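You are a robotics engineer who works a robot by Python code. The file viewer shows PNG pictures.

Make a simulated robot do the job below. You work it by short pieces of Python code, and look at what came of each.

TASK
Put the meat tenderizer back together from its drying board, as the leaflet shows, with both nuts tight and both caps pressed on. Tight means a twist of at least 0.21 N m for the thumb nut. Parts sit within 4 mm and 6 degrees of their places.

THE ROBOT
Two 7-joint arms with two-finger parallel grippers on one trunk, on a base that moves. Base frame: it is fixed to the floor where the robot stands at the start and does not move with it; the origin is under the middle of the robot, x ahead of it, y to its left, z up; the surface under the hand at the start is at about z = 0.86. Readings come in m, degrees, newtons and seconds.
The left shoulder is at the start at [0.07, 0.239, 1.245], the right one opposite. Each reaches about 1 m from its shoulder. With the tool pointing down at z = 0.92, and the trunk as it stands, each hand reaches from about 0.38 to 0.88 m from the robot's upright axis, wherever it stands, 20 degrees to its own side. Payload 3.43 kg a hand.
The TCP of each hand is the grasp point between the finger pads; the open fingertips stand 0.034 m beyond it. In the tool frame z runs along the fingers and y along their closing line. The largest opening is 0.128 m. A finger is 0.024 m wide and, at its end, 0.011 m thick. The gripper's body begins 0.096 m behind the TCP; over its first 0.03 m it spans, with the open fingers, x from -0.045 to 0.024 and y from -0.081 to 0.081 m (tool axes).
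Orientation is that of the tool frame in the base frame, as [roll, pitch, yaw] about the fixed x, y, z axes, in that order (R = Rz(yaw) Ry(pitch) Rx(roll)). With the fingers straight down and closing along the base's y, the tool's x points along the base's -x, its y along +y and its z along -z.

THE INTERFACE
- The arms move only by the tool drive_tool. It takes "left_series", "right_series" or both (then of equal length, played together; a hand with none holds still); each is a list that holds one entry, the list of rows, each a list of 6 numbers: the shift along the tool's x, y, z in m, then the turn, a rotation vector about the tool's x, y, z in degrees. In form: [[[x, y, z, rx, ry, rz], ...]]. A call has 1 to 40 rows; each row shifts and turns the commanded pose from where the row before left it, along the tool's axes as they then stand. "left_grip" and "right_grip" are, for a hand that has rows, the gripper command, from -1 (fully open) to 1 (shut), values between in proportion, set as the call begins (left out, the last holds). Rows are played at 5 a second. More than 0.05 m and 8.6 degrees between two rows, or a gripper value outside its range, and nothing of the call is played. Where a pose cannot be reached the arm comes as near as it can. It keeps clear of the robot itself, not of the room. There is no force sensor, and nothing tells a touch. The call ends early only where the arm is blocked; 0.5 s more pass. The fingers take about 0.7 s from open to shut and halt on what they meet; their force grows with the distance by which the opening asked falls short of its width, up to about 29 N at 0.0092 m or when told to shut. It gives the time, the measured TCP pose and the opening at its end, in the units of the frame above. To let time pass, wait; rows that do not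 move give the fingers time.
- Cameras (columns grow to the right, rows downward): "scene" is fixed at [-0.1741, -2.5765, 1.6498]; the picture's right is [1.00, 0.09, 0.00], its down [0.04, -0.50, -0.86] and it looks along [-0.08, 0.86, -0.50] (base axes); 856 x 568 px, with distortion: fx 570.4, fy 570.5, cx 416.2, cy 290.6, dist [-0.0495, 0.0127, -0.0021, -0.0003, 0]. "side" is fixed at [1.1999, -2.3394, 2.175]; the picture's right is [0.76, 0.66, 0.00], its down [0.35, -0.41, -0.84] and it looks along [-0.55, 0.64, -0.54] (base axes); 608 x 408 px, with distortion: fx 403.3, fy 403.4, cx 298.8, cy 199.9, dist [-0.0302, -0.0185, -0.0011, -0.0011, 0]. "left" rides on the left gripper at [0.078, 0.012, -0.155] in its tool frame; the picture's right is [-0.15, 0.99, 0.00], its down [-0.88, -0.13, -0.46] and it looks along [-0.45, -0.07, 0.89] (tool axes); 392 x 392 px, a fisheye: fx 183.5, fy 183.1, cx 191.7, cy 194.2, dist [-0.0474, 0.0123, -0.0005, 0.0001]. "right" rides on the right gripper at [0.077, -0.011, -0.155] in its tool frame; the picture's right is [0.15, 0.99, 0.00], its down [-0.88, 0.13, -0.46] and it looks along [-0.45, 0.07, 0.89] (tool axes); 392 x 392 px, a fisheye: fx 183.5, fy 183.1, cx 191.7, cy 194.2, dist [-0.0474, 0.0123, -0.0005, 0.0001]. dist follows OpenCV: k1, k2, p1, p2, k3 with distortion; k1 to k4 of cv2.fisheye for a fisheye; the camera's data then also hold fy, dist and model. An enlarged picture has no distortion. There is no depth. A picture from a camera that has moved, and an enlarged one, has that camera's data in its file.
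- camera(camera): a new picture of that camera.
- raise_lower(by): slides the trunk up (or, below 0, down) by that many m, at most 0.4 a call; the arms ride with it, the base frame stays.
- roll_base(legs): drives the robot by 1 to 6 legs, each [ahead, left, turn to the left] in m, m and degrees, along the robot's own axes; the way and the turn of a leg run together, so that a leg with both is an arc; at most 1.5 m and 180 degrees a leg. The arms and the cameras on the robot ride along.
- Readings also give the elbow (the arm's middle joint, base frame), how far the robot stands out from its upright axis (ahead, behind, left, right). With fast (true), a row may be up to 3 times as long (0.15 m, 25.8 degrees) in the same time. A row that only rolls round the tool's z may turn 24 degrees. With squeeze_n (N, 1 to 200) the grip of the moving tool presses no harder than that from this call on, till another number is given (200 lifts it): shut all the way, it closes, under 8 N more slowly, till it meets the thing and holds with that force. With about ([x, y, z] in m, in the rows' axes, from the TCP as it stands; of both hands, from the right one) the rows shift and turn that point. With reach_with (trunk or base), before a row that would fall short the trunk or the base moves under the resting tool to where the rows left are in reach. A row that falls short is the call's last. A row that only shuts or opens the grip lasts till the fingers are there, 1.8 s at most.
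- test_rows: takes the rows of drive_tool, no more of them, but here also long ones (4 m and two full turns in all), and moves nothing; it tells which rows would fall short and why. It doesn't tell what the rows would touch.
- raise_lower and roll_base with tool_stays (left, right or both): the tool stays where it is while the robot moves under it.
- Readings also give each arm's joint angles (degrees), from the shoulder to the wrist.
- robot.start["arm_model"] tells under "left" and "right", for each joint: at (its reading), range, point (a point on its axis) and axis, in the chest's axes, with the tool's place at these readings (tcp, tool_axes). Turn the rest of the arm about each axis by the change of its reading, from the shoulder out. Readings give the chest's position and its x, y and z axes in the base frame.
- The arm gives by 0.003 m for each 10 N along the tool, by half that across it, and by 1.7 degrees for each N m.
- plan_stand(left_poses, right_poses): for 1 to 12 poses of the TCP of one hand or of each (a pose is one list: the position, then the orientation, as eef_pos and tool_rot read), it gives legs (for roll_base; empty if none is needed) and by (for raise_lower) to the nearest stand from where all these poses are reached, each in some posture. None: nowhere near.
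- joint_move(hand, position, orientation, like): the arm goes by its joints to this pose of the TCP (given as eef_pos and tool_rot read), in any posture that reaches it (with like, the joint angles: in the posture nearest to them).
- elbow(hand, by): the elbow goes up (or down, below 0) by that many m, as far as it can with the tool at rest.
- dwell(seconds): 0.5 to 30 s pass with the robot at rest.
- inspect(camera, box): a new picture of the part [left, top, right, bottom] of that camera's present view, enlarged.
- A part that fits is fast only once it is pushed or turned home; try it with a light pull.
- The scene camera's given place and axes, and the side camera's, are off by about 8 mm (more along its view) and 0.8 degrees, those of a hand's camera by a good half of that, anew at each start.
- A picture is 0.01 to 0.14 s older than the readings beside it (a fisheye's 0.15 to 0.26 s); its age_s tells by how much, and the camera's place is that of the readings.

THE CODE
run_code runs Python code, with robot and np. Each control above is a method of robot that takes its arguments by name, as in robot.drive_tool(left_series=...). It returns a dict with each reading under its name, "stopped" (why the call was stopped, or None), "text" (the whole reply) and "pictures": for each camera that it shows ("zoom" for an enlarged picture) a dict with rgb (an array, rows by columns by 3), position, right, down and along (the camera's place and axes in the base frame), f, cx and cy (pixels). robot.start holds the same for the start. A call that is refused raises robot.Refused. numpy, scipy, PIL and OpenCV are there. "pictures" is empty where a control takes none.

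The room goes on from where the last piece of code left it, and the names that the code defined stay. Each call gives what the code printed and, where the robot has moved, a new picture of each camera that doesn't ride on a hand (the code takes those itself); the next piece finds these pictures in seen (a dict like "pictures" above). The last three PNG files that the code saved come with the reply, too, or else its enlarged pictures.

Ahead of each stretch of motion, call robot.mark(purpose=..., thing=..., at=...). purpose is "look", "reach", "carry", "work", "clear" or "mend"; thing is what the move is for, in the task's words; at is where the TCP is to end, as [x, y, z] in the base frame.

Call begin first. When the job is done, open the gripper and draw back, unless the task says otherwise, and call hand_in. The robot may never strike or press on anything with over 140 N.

Request:
begin()

```text
The code runs in /workdir/runs/start0.
t: 0.0
left_eef_pos: [0.6858, 0.3085, 1.1787]
left_tool_rot: [-180.0, -0.1, -180.0]
left_gripper_width: 0.1282
left_joint angles: [109.1, 40.0, -95.7, 78.3, -77.1, 99.3, -141.4]
left_elbow: [0.4002, 0.4925, 1.3617]
right_eef_pos: [0.5101, -0.1154, 1.2019]
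right_tool_rot: [180.0, -0.1, 179.9]
right_gripper_width: 0.1281
right_joint angles: [121.7, 31.7, -100.0, 111.4, -62.7, 87.2, -103.3]
right_elbow: [0.3987, -0.4371, 1.4419]
trunk travel left (down, up): [-0.725, 0.215]
robot x, y, heading: [-0.0019, -0.0025, -0.1]
stands out: [0.74, 0.299, 0.567, 0.508]
chest position: [0.0057, 0.0019, 1.2444]
chest axes: [[1.0, 0.0, -0.0044], [0.0, 1.0, -0.0005], [0.0044, 0.0005, 1.0]]
at 0 s; pictures: scene, side
```

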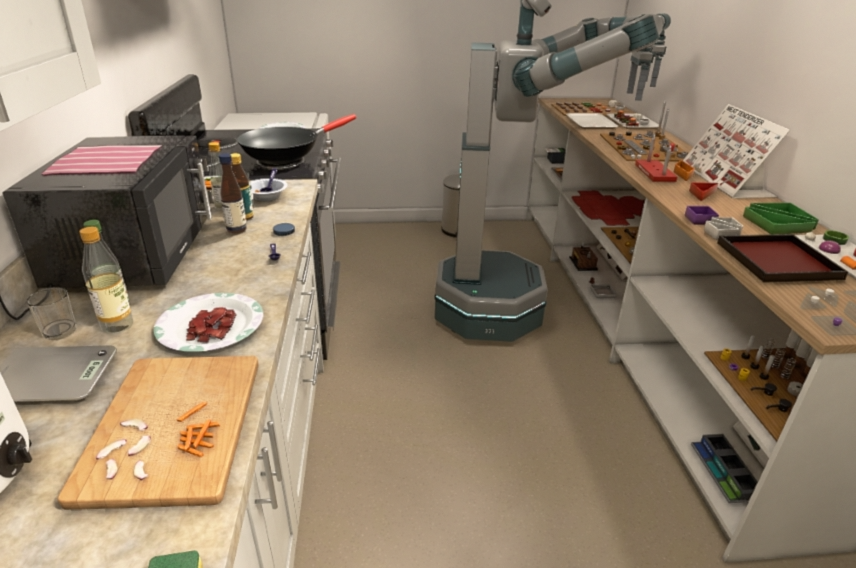

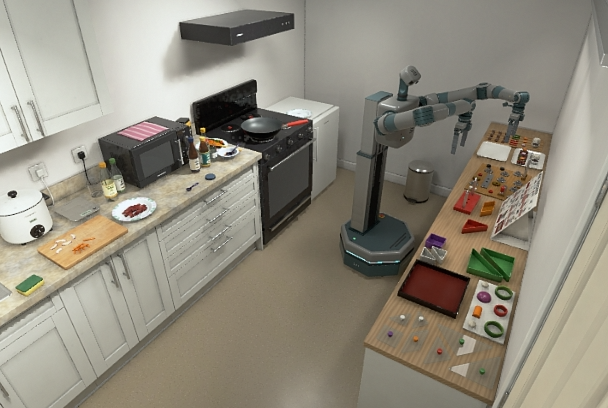

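```python
from PIL import Image
import cv2, json
def save(p, name, s=1):
    im=Image.fromarray(np.asarray(p['rgb']).astype(np.uint8))
    if s!=1: im=im.resize((int(im.width*s),int(im.height*s)),Image.LANCZOS)
    im.save(name)
r=robot.inspect(camera='scene', box=[670,90,800,210]); print(r['text'])
save(r['pictures']['zoom'],'leaf.png')
r=robot.camera(camera='left'); L0=r['pictures']['left']; save(L0,'l.png',2)
r=robot.camera(camera='right'); R0=r['pictures']['right']; save(R0,'r.png',2)
print({k:v for k,v in R0.items() if k!='rgb'})
print(robot.start.keys())
print(robot.start['arm_model'])
```

```text
4.60 times; it has an f, cx and cy of its own
{'position': array([ 0.4322, -0.127 ,  1.3567]), 'right': array([-0.1463,  0.9893, -0.0012]), 'down': array([0.8808, 0.1309, 0.455 ]), 'along': array([ 0.4502,  0.0655, -0.8905]), 'f': 183.5, 'cx': 191.7, 'cy': 194.2, 'fy': 183.1, 'dist': array([-0.0474,  0.0123, -0.0005,  0.0001]), 'model': 'fisheye', 'age_s': 0.19}
dict_keys(['stopped', 'text', 't', 'left_eef_pos', 'left_tool_rot', 'left_gripper_width', 'left_joint angles', 'left_elbow', 'right_eef_pos', 'right_tool_rot', 'right_gripper_width', 'right_joint angles', 'right_elbow', 'trunk travel left (down, up)', 'robot x, y, heading', 'stands out', 'chest position', 'chest axes', 'pictures', 'arm_model'])
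{'left': {'at': [109.11, 40.01, -95.69, 78.25, -77.13, 99.31, -141.42], 'range': [[-66.0, 170.0], [-23.0, 147.0], [-147.0, 147.0], [2.0, 144.0], [-164.0, 164.0], [-115.0, 115.0], [-172.0, 172.0]], 'point': [[0.0645, 0.1626, 0.0007], [0.0645, 0.2388, 0.0008], [0.1574, 0.3214, 0.0334], [0.3949, 0.4893, 0.1135], [0.4967, 0.4486, 0.1389], [0.673, 0.3077, 0.1772], [0.6734, 0.3078, 0.1222]], 'axis': [[0.0, -1.0, -0.0005], [-0.3314, -0.0005, 0.9435], [-0.7226, -0.6428, -0.2542], [0.2697, 0.0764, -0.9599], [-0.7702, 0.6154, -0.1674], [0.6235, 0.7818, 0.0053], [-0.0078, -0.0006, 1.0]], 'slides': [False, False, False, False, False, False, False], 'tcp': [0.6749, 0.3079, -0.0588], 'tool_axes': [[-1.0, -0.0002, -0.0078], [-0.0002, 1.0, 0.0006], [0.0078, 0.0006, -1.0]]}, 'right': {'at': [121.74, 31.69, -100.04, 111.41, -62.66, 87.19, -103.3], 'range': [[-66.0, 170.0], [-23.0, 147.0], [-147.0, 147.0], [2.0, 144.0], [-164.0, 164.0], [-115.0, 115.0], [-172.0, 172.0]], 'point': [[0.0645, -0.1639, 0.0006], [0.0645, -0.2401, 0.0005], [0.1573, -0.3076, 0.0584], [0.391, -0.4379, 0.1976], [0.4442, -0.3392, 0.2078], [0.4971, -0.1168, 0.1972], [0.4975, -0.1168, 0.1422]], 'axis': [[0.0, -1.0, -0.0005], [0.5298, 0.0004, -0.8481], [0.7217, -0.5256, 0.4505], [-0.444, 0.1479, 0.8838], [0.2311, 0.9718, -0.0465], [-0.9729, 0.231, -0.0078], [0.0081, 0.0006, -1.0]], 'slides': [False, False, False, False, False, False, False], 'tcp': [0.499, -0.1167, -0.0388], 'tool_axes': [[-1.0, 0.0009, -0.0081], [0.0009, 1.0, 0.0006], [0.0081, 0.0006, -1.0]]}}
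at 0 s; pictures: leaf.png, l.png, r.png
```

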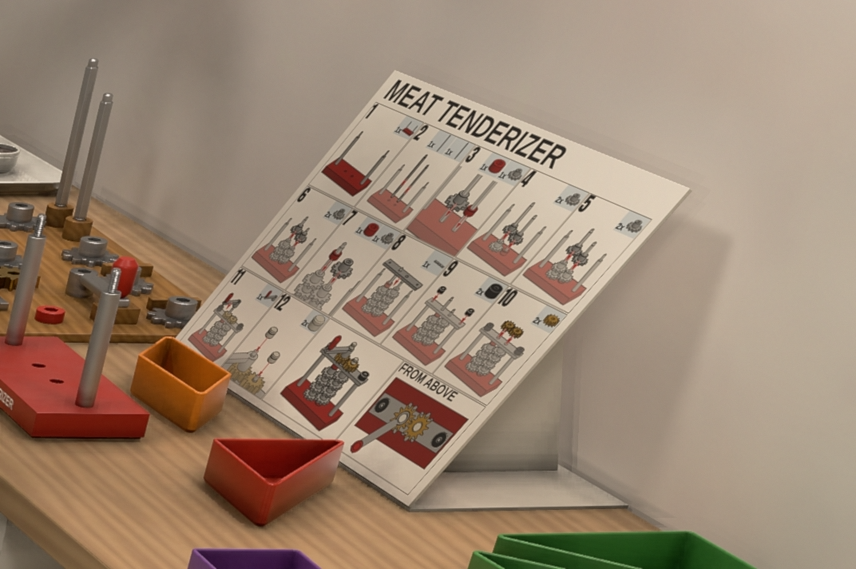

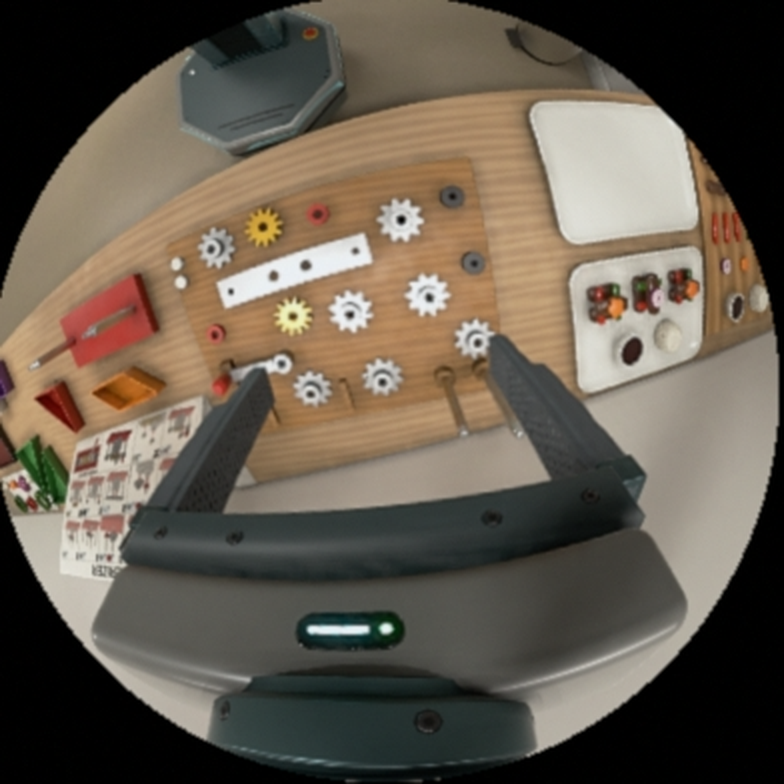

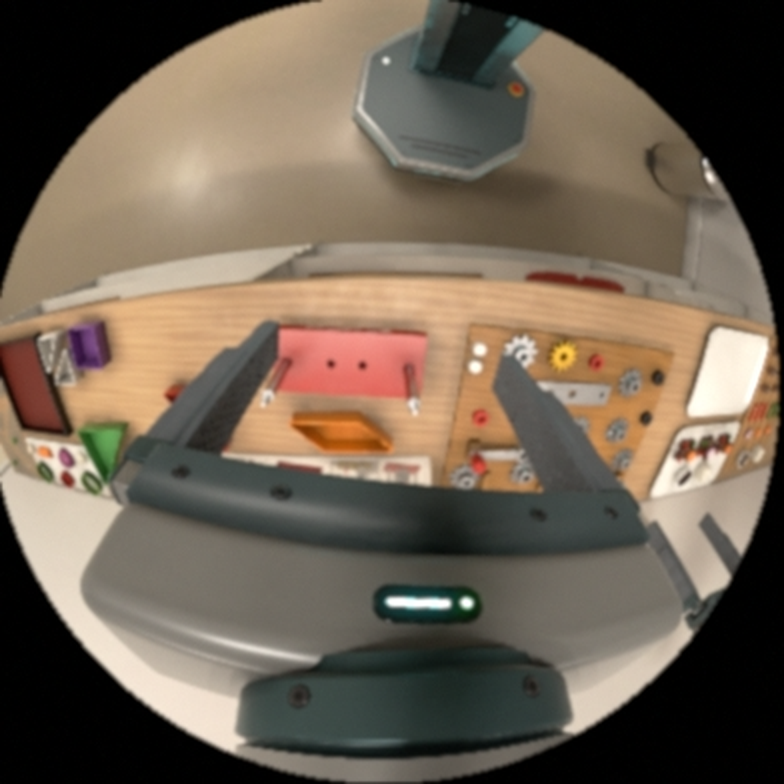

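```python
r=robot.inspect(camera='scene', box=[685,100,795,200]); Z=r['pictures']['zoom']; print(r['text'], Z['rgb'].shape); save(Z,'leaf.png',1.6)
r=robot.inspect(camera='side', box=[480,165,555,245]); Z2=r['pictures']['zoom']; print(r['text'], Z2['rgb'].shape); save(Z2,'leaf2.png',2)
r=robot.inspect(camera='left', box=[20,190,120,300]); Z3=r['pictures']['zoom']; print(r['text'], Z3['rgb'].shape); save(Z3,'leaf3.png',2)
print({k:v for k,v in Z3.items() if k!='rgb'})
```

```text
5.52 times; it has an f, cx and cy of its own (569, 856, 3)
5.03 times; it has an f, cx and cy of its own (410, 608, 3)
0.98 times; it has an f, cx and cy of its own (392, 392, 3)
{'position': array([0.6078, 0.3206, 1.333 ]), 'right': array([1.465e-01, 9.892e-01, 7.000e-04]), 'down': array([ 0.8803, -0.1307,  0.456 ]), 'along': array([ 0.4512, -0.0662, -0.8899]), 'f': 179.8, 'cx': 385.4, 'cy': 6.2, 'age_s': 0.233}
at 0 s; pictures: leaf.png, leaf2.png, leaf3.png
```

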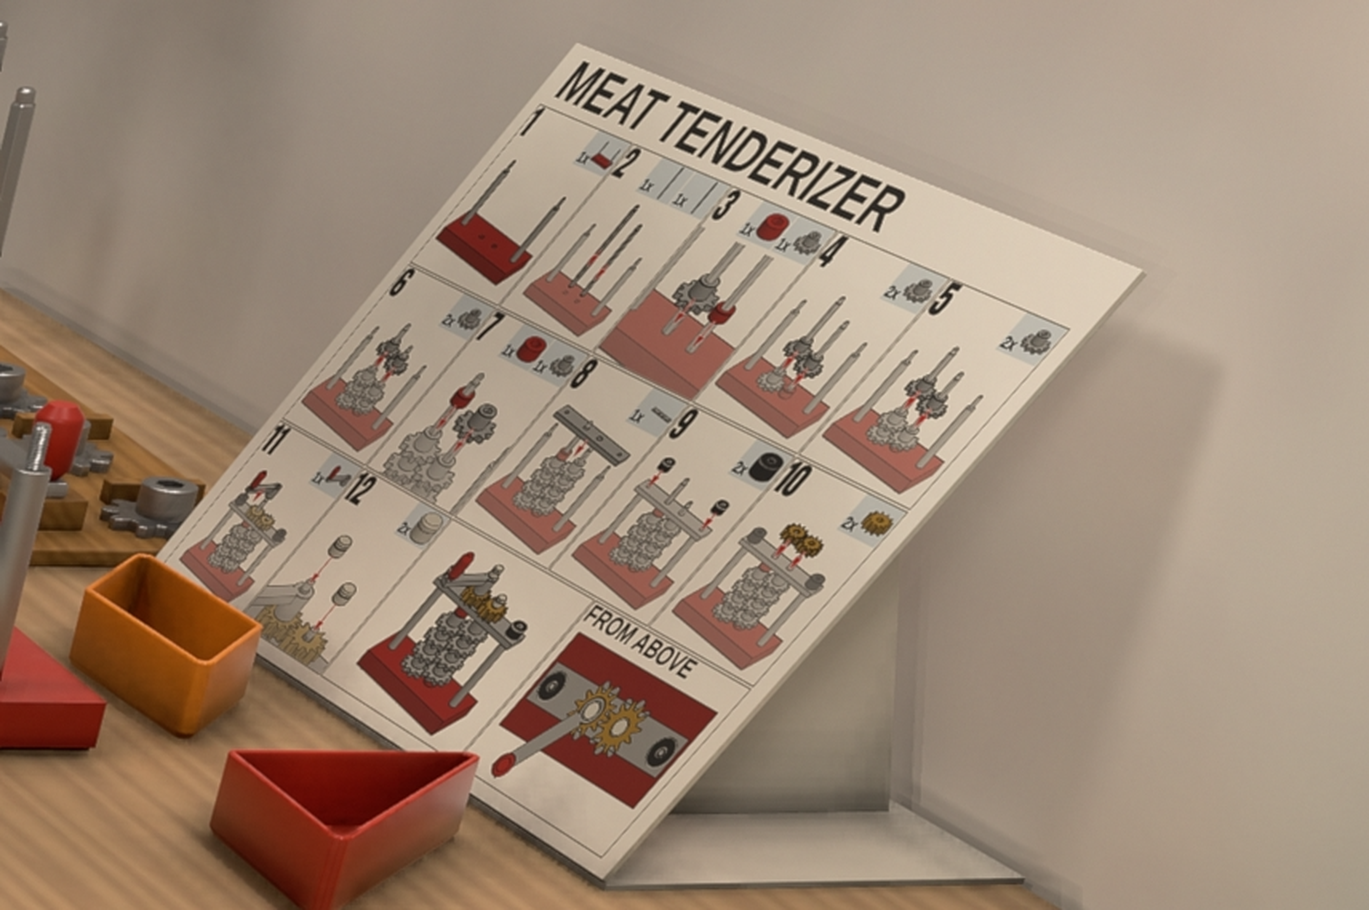

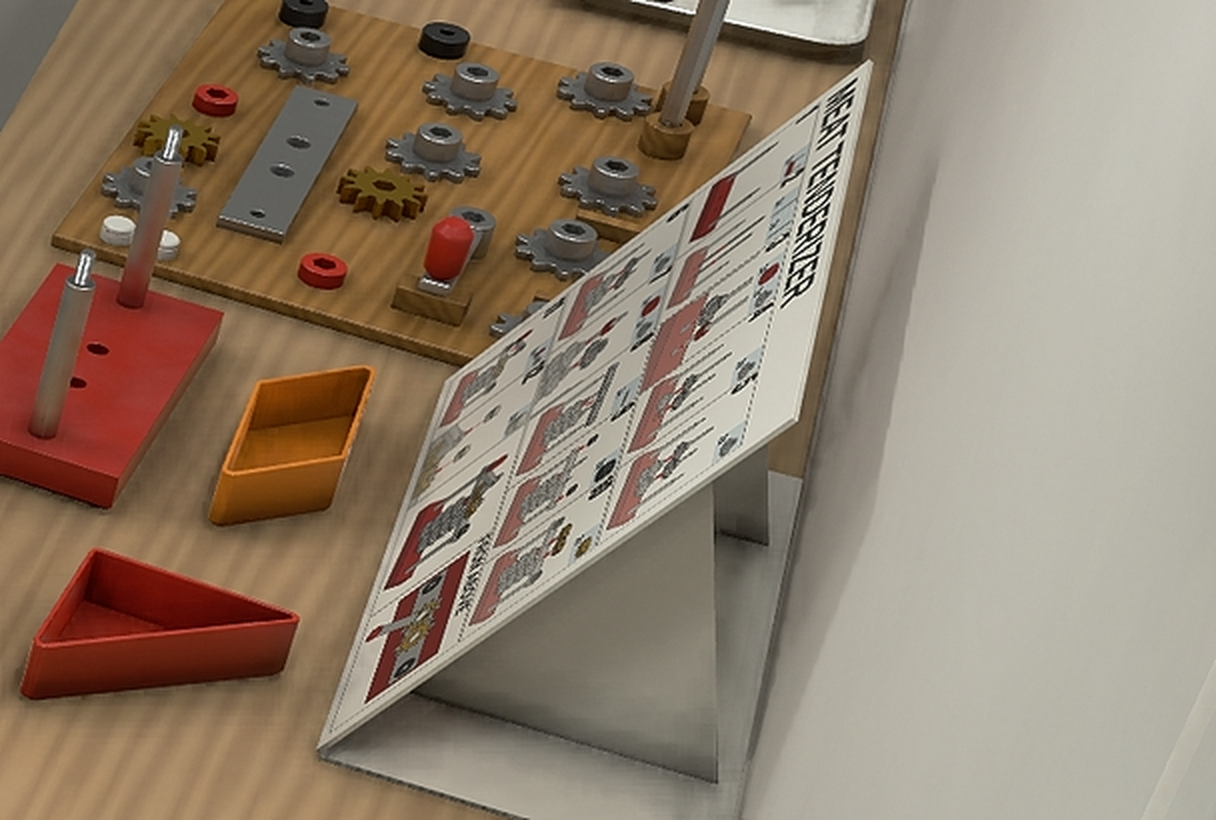

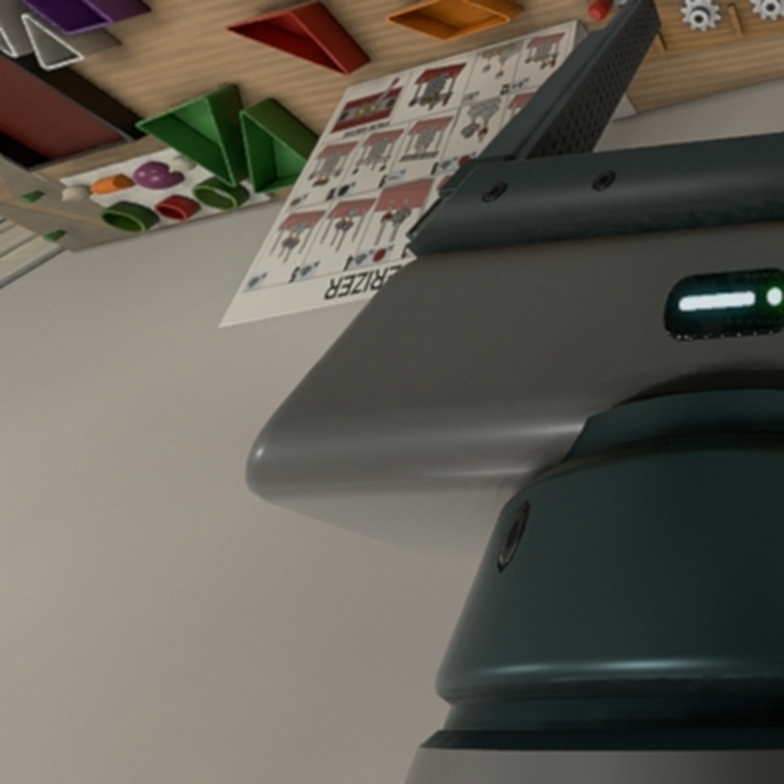

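```python
# average several for noise
imgs=[robot.inspect(camera='scene', box=[685,100,795,200])['pictures']['zoom']['rgb'].astype(float) for i in range(4)]
A=np.mean(imgs,0)
src=np.float32([[578,44],[1144,271],[605,884],[152,564]])/1.6
W,H=2000,1700
M=cv2.getPerspectiveTransform(src,np.float32([[0,0],[W,0],[W,H],[0,H]]))
out=cv2.warpPerspective(A,M,(W,H),flags=cv2.INTER_CUBIC).clip(0,255).astype(np.uint8)
Image.fromarray(out[130:700]).save('a.png');Image.fromarray(out[650:1200]).save('b.png');Image.fromarray(out[1120:]).save('c.png')
```

```text
at 0 s; pictures: a.png, b.png, c.png
```

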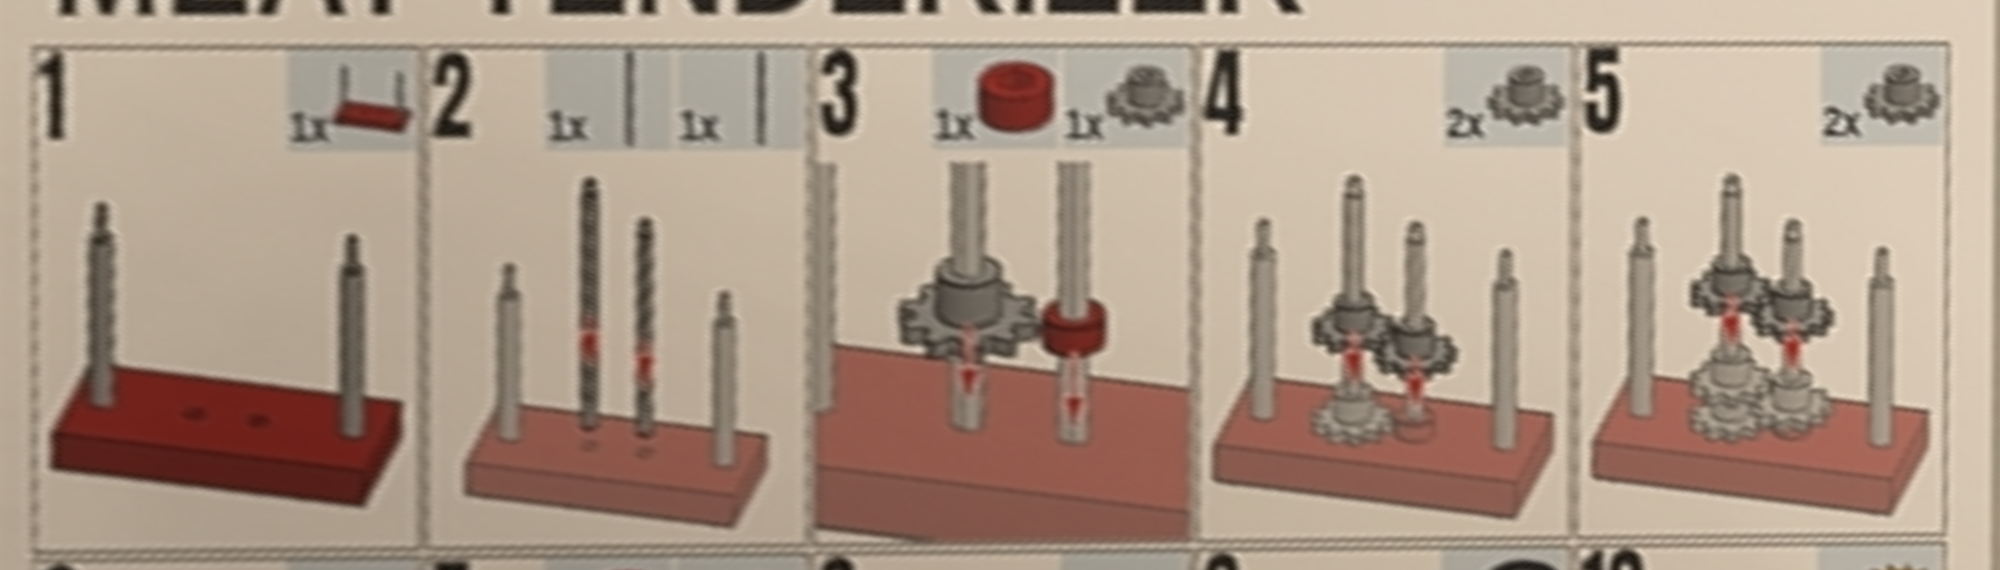

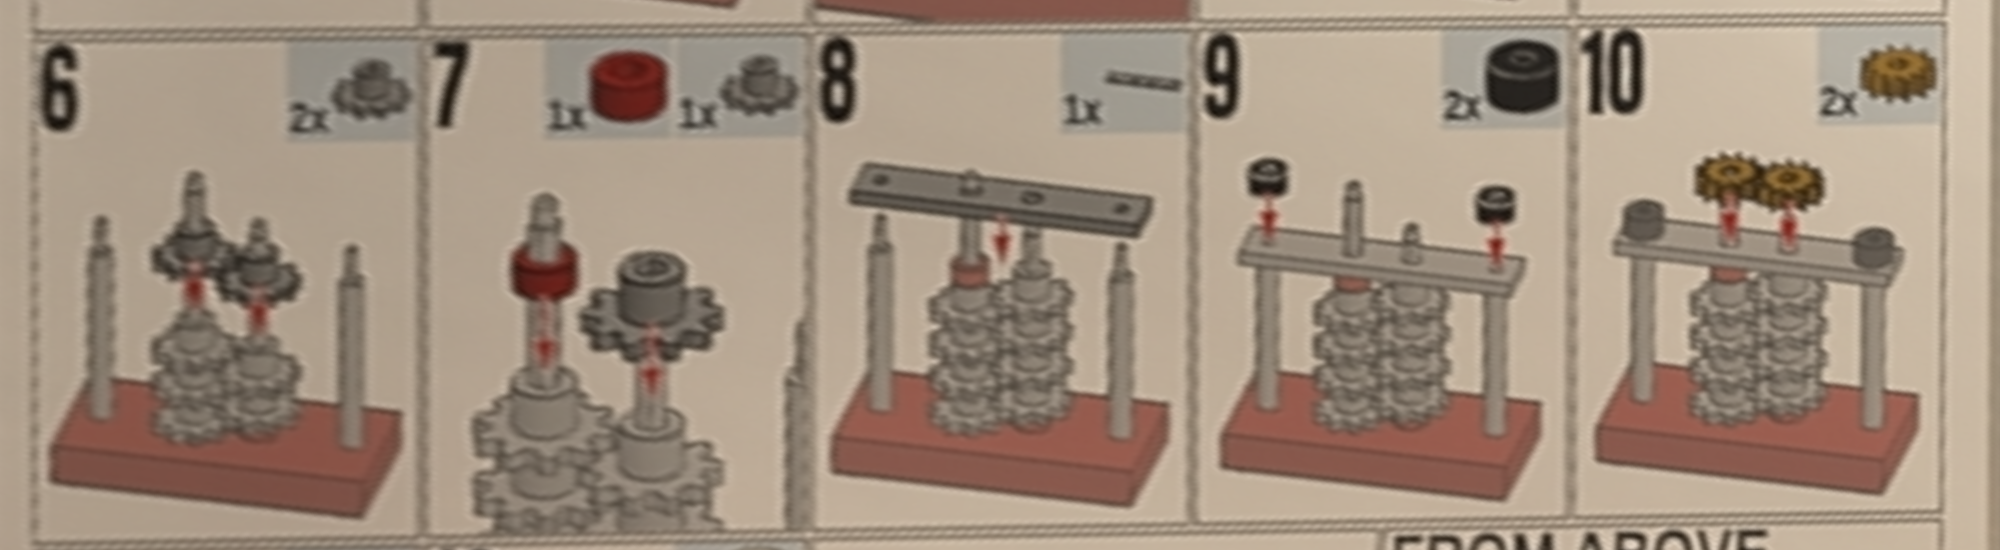

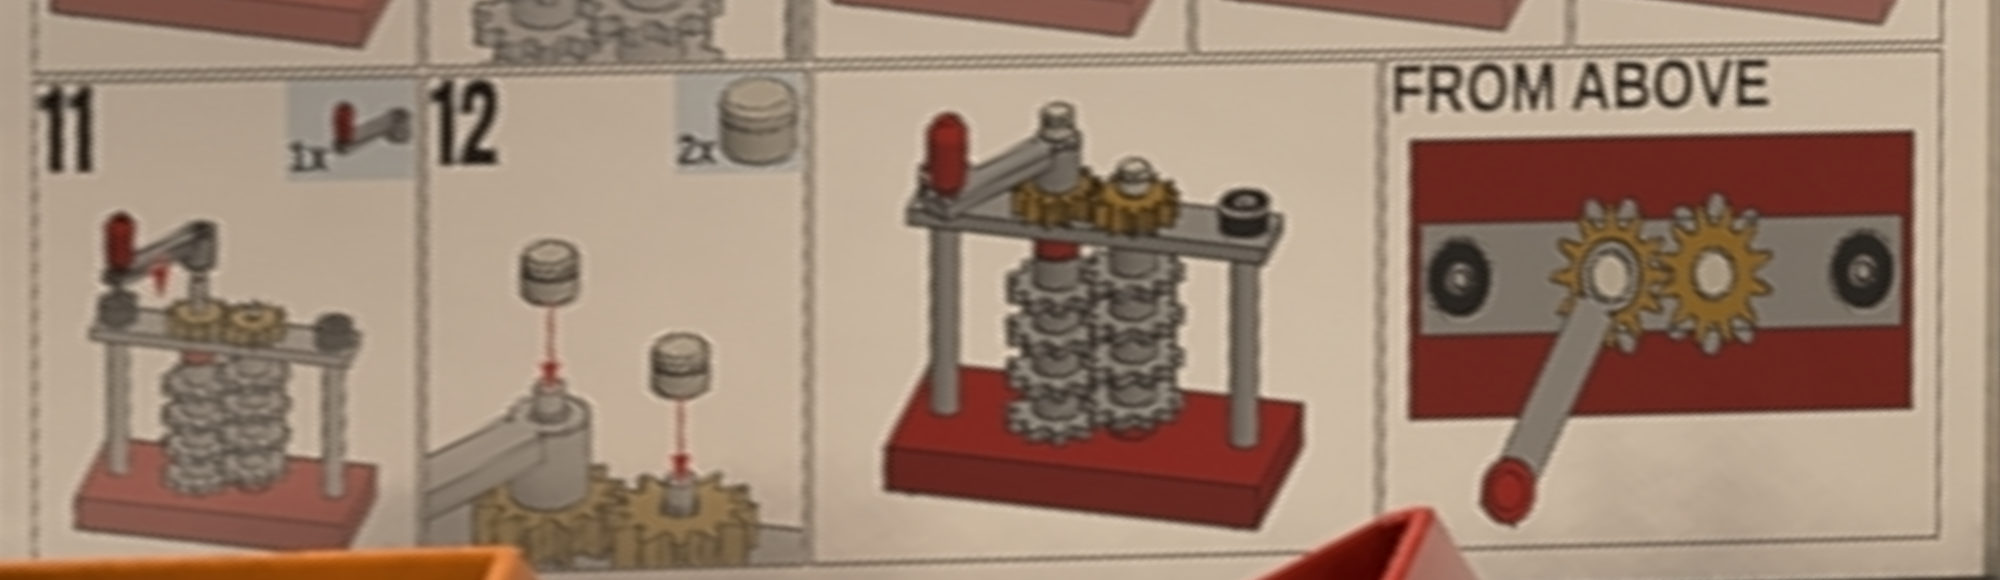

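```python
def zoom(cam,box,name=None,s=1,n=1):
    ps=[robot.inspect(camera=cam,box=[int(b) for b in box]) for i in range(n)]
    p=dict(ps[0]['pictures']['zoom'])
    p['rgb']=np.mean([q['pictures']['zoom']['rgb'].astype(float) for q in ps],0).round().astype(np.uint8)
    print(cam,box,ps[0]['text'][:12],p['rgb'].shape,p['f'],p['cx'],p['cy'])
    if name: save(p,name,s)
    return p
S1=zoom('scene',[595,95,700,190],'a.png',1.7,3)
S2=zoom('side',[450,150,540,215],'b.png',2.2,3)
S3=zoom('left',[80,70,260,225],'c.png',3,3)
```

```text
scene [595, 95, 700, 190] 5.85 times;  (569, 856, 3) 3335.0 -940.8 1159.0
side [450, 150, 540, 215] 6.21 times;  (410, 608, 3) 2503.8 -929.5 313.5
left [80, 70, 260, 225] 1.52 times;  (392, 392, 3) 278.4 255.6 310.5
at 0 s; pictures: a.png, b.png, c.png
```

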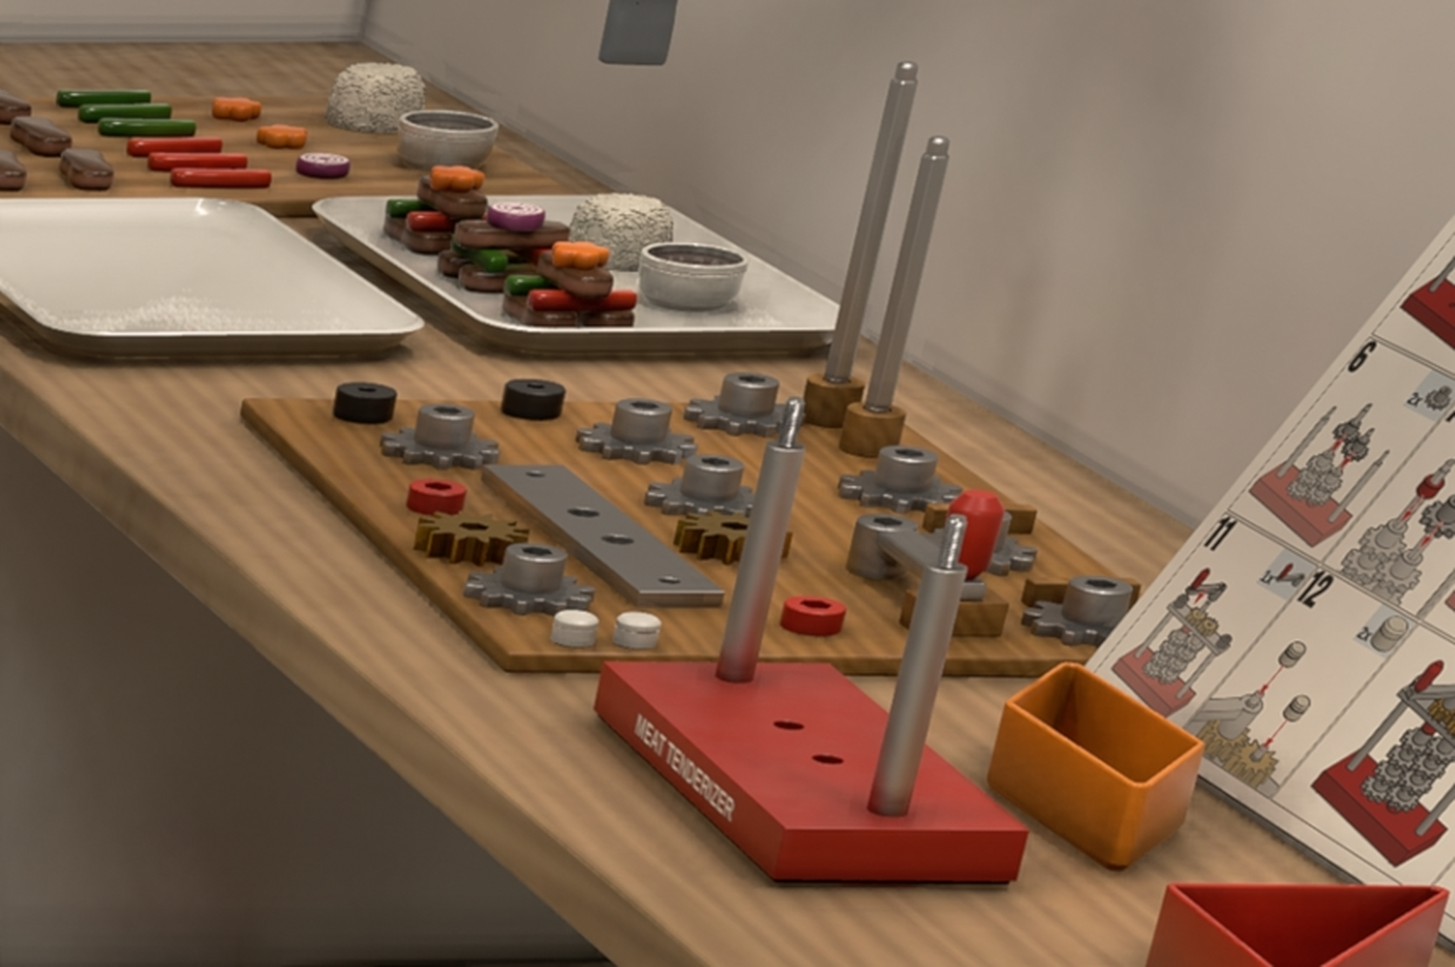

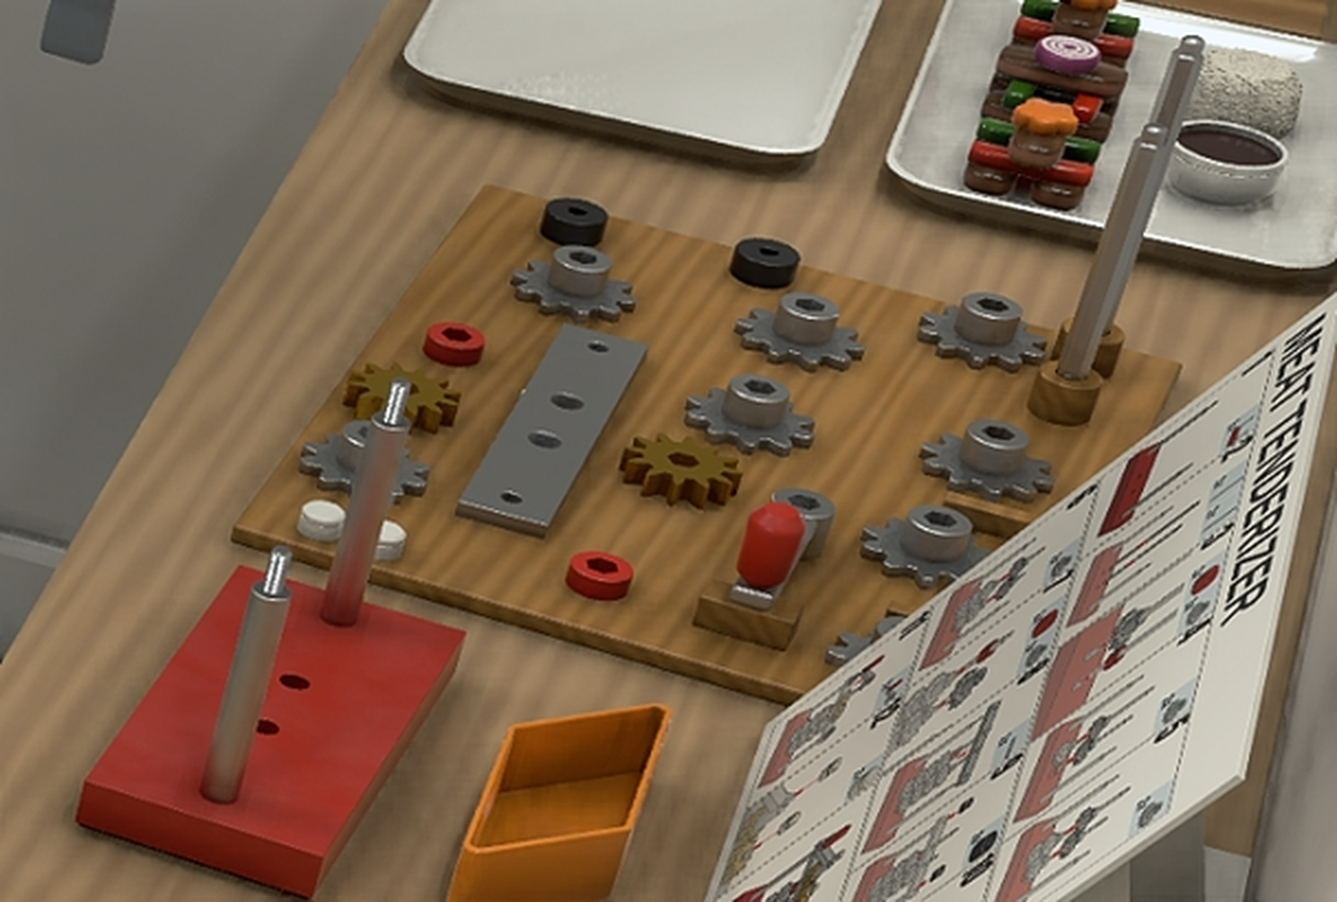

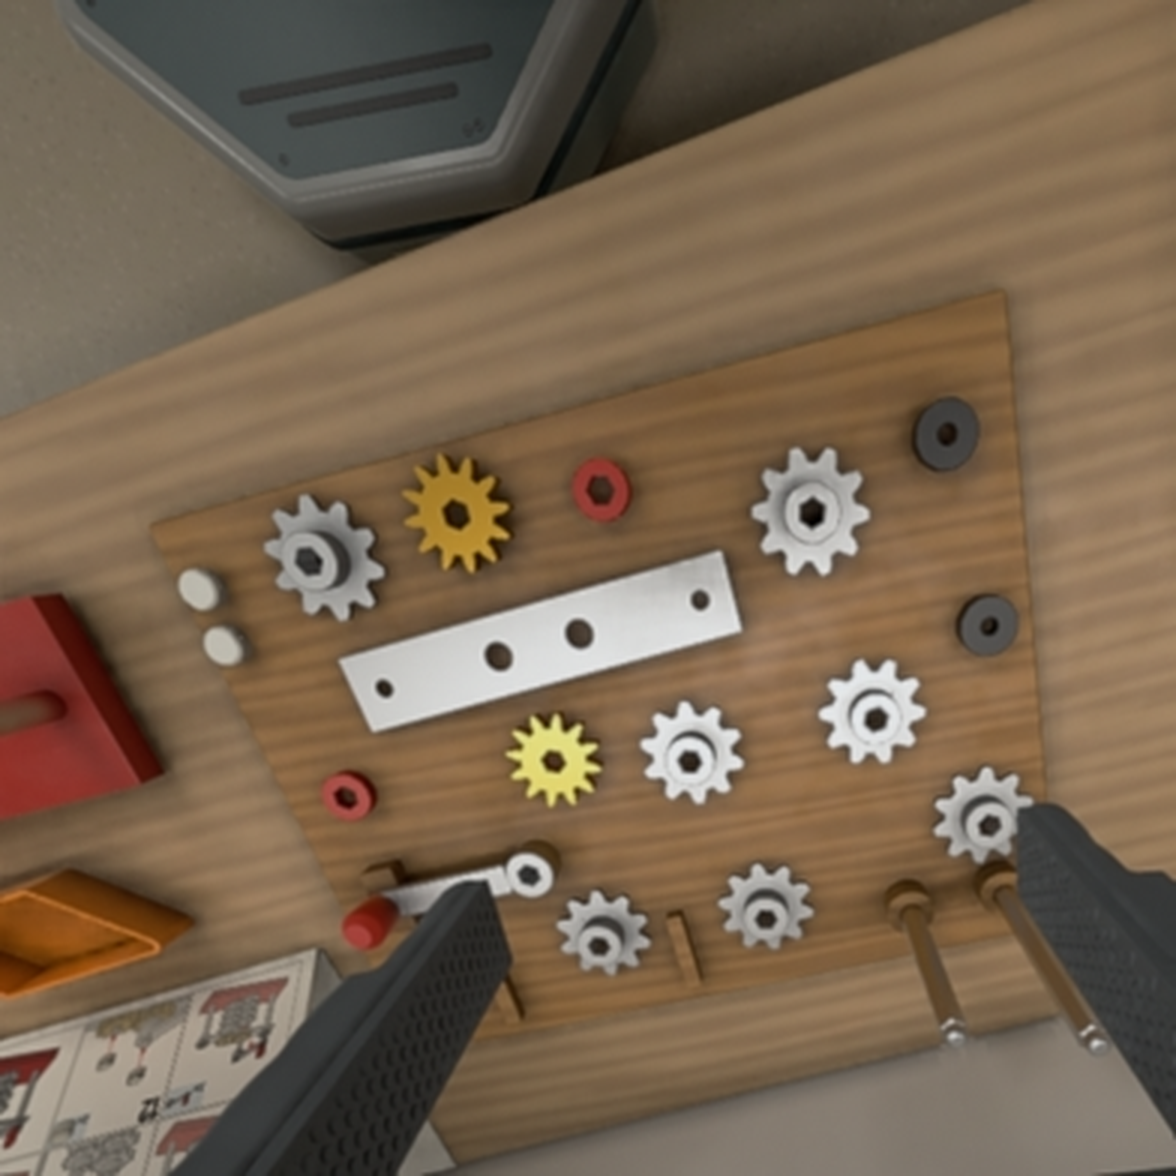

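```python
lib=r'''
import numpy as np, cv2
from PIL import Image, ImageDraw
from scipy.spatial.transform import Rotation as Rot
from scipy.optimize import least_squares
def Rm(rpy): return Rot.from_euler('xyz',rpy,degrees=True).as_matrix()
def camR(p): return np.array([p['right'],p['down'],p['along']]).T
def proj(p,X):
    X=np.asarray(X,float); c=(X-p['position'])@camR(p)
    x,y,z=c[...,0],c[...,1],c[...,2]
    fx=p['f']; fy=p.get('fy',fx)
    if p.get('model')=='fisheye':
        r=np.hypot(x,y)+1e-12; th=np.arctan2(r,z); k=p['dist']
        td=th*(1+k[0]*th**2+k[1]*th**4+k[2]*th**6+k[3]*th**8)
        return np.stack([fx*td*x/r+p['cx'],fy*td*y/r+p['cy']],-1)
    x=x/z;y=y/z
    if 'dist' in p and p['dist'] is not None:
        k1,k2,p1,p2,k3=p['dist']; r2=x*x+y*y; s=1+k1*r2+k2*r2*r2+k3*r2**3
        x,y=x*s+2*p1*x*y+p2*(r2+2*x*x), y*s+p1*(r2+2*y*y)+2*p2*x*y
    return np.stack([fx*x+p['cx'],fy*y+p['cy']],-1)
def ray(p,uv):
    uv=np.asarray(uv,float)
    d=np.stack([(uv[...,0]-p['cx'])/p['f'],(uv[...,1]-p['cy'])/p.get('fy',p['f']),np.ones(uv.shape[:-1])],-1)
    d=d@camR(p).T
    return d/np.linalg.norm(d,axis=-1,keepdims=True)
def onz(p,uv,z):
    d=ray(p,uv); t=(z-p['position'][2])/d[...,2]
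    return p['position']+d*t[...,None]
def tri(obs):
    A=np.zeros((3,3));b=np.zeros(3)
    for p,uv in obs:
        d=ray(p,uv);M=np.eye(3)-np.outer(d,d);A+=M;b+=M@p['position']
    X=np.linalg.solve(A,b)
    return X,[np.linalg.norm(np.cross(ray(p,uv),X-p['position'])) for p,uv in obs]
def ortho(ps,x0,x1,y0,y1,z,res):
    # picture: up=+x, left=+y
    xs=np.arange(x1,x0,-res); ys=np.arange(y1,y0,-res)
    X=np.stack([np.repeat(xs[:,None],len(ys),1),np.repeat(ys[None],len(xs),0),np.full((len(xs),len(ys)),z)],-1)
    acc=np.zeros(X.shape);W=np.zeros(X.shape[:2])
    for p in ps:
        uv=proj(p,X).astype(np.float32);h,w=p['rgb'].shape[:2]
        wt=np.clip(np.minimum(np.minimum(uv[...,0],w-1-uv[...,0]),np.minimum(uv[...,1],h-1-uv[...,1])),0,40)
        im=cv2.remap(p['rgb'].astype(np.float32),uv[...,0],uv[...,1],cv2.INTER_CUBIC)
        acc+=im*wt[...,None];W+=wt
    return (acc/np.maximum(W,1e-6)[...,None]).clip(0,255).astype(np.uint8)
'''
open('/workdir/lib.py','w').write(lib); exec(lib)
def zat(cam,full,X,half=30,n=1):
    u,v=proj(full,X)
    b=[int(round(u-half)),int(round(v-half)),int(round(u+half)),int(round(v+half))]
    H,W=full['rgb'].shape[:2]
    b=[max(b[0],0),max(b[1],0),min(b[2],W),min(b[3],H)]
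    ps=[robot.inspect(camera=cam,box=b)['pictures']['zoom'] for i in range(n)]
    p=dict(ps[0]); p['rgb']=np.mean([q['rgb'].astype(float) for q in ps],0).round().astype(np.uint8)
    return p
TL=[zat('left',L0,[x,y,0.87],24) for x in np.arange(0.52,0.86,0.075) for y in np.arange(-0.22,0.5,0.075)]
print(len(TL),[round(p['f']) for p in TL])
TR=[zat('right',R0,[x,y,0.87],24) for x in np.arange(0.52,0.80,0.075) for y in np.arange(-0.22,0.4,0.075)]
Image.fromarray(ortho(TL,0.45,0.9,-0.25,0.52,0.87,0.0004)).save('a.png')
Image.fromarray(ortho(TR,0.45,0.9,-0.25,0.52,0.87,0.0004)).save('b.png')
```

```text
50 [210, 429, 510, 601, 719, 760, 804, 843, 790, 691, 452, 534, 622, 740, 878, 988, 1037, 1073, 1010, 896, 548, 645, 753, 877, 1023, 1175, 1247, 1280, 1201, 1097, 646, 754, 874, 1005, 1154, 1288, 1393, 1416, 1354, 1219, 704, 820, 951, 1091, 1237, 1367, 1451, 1462, 1413, 1283]
at 0 s; pictures: a.png, b.png
```

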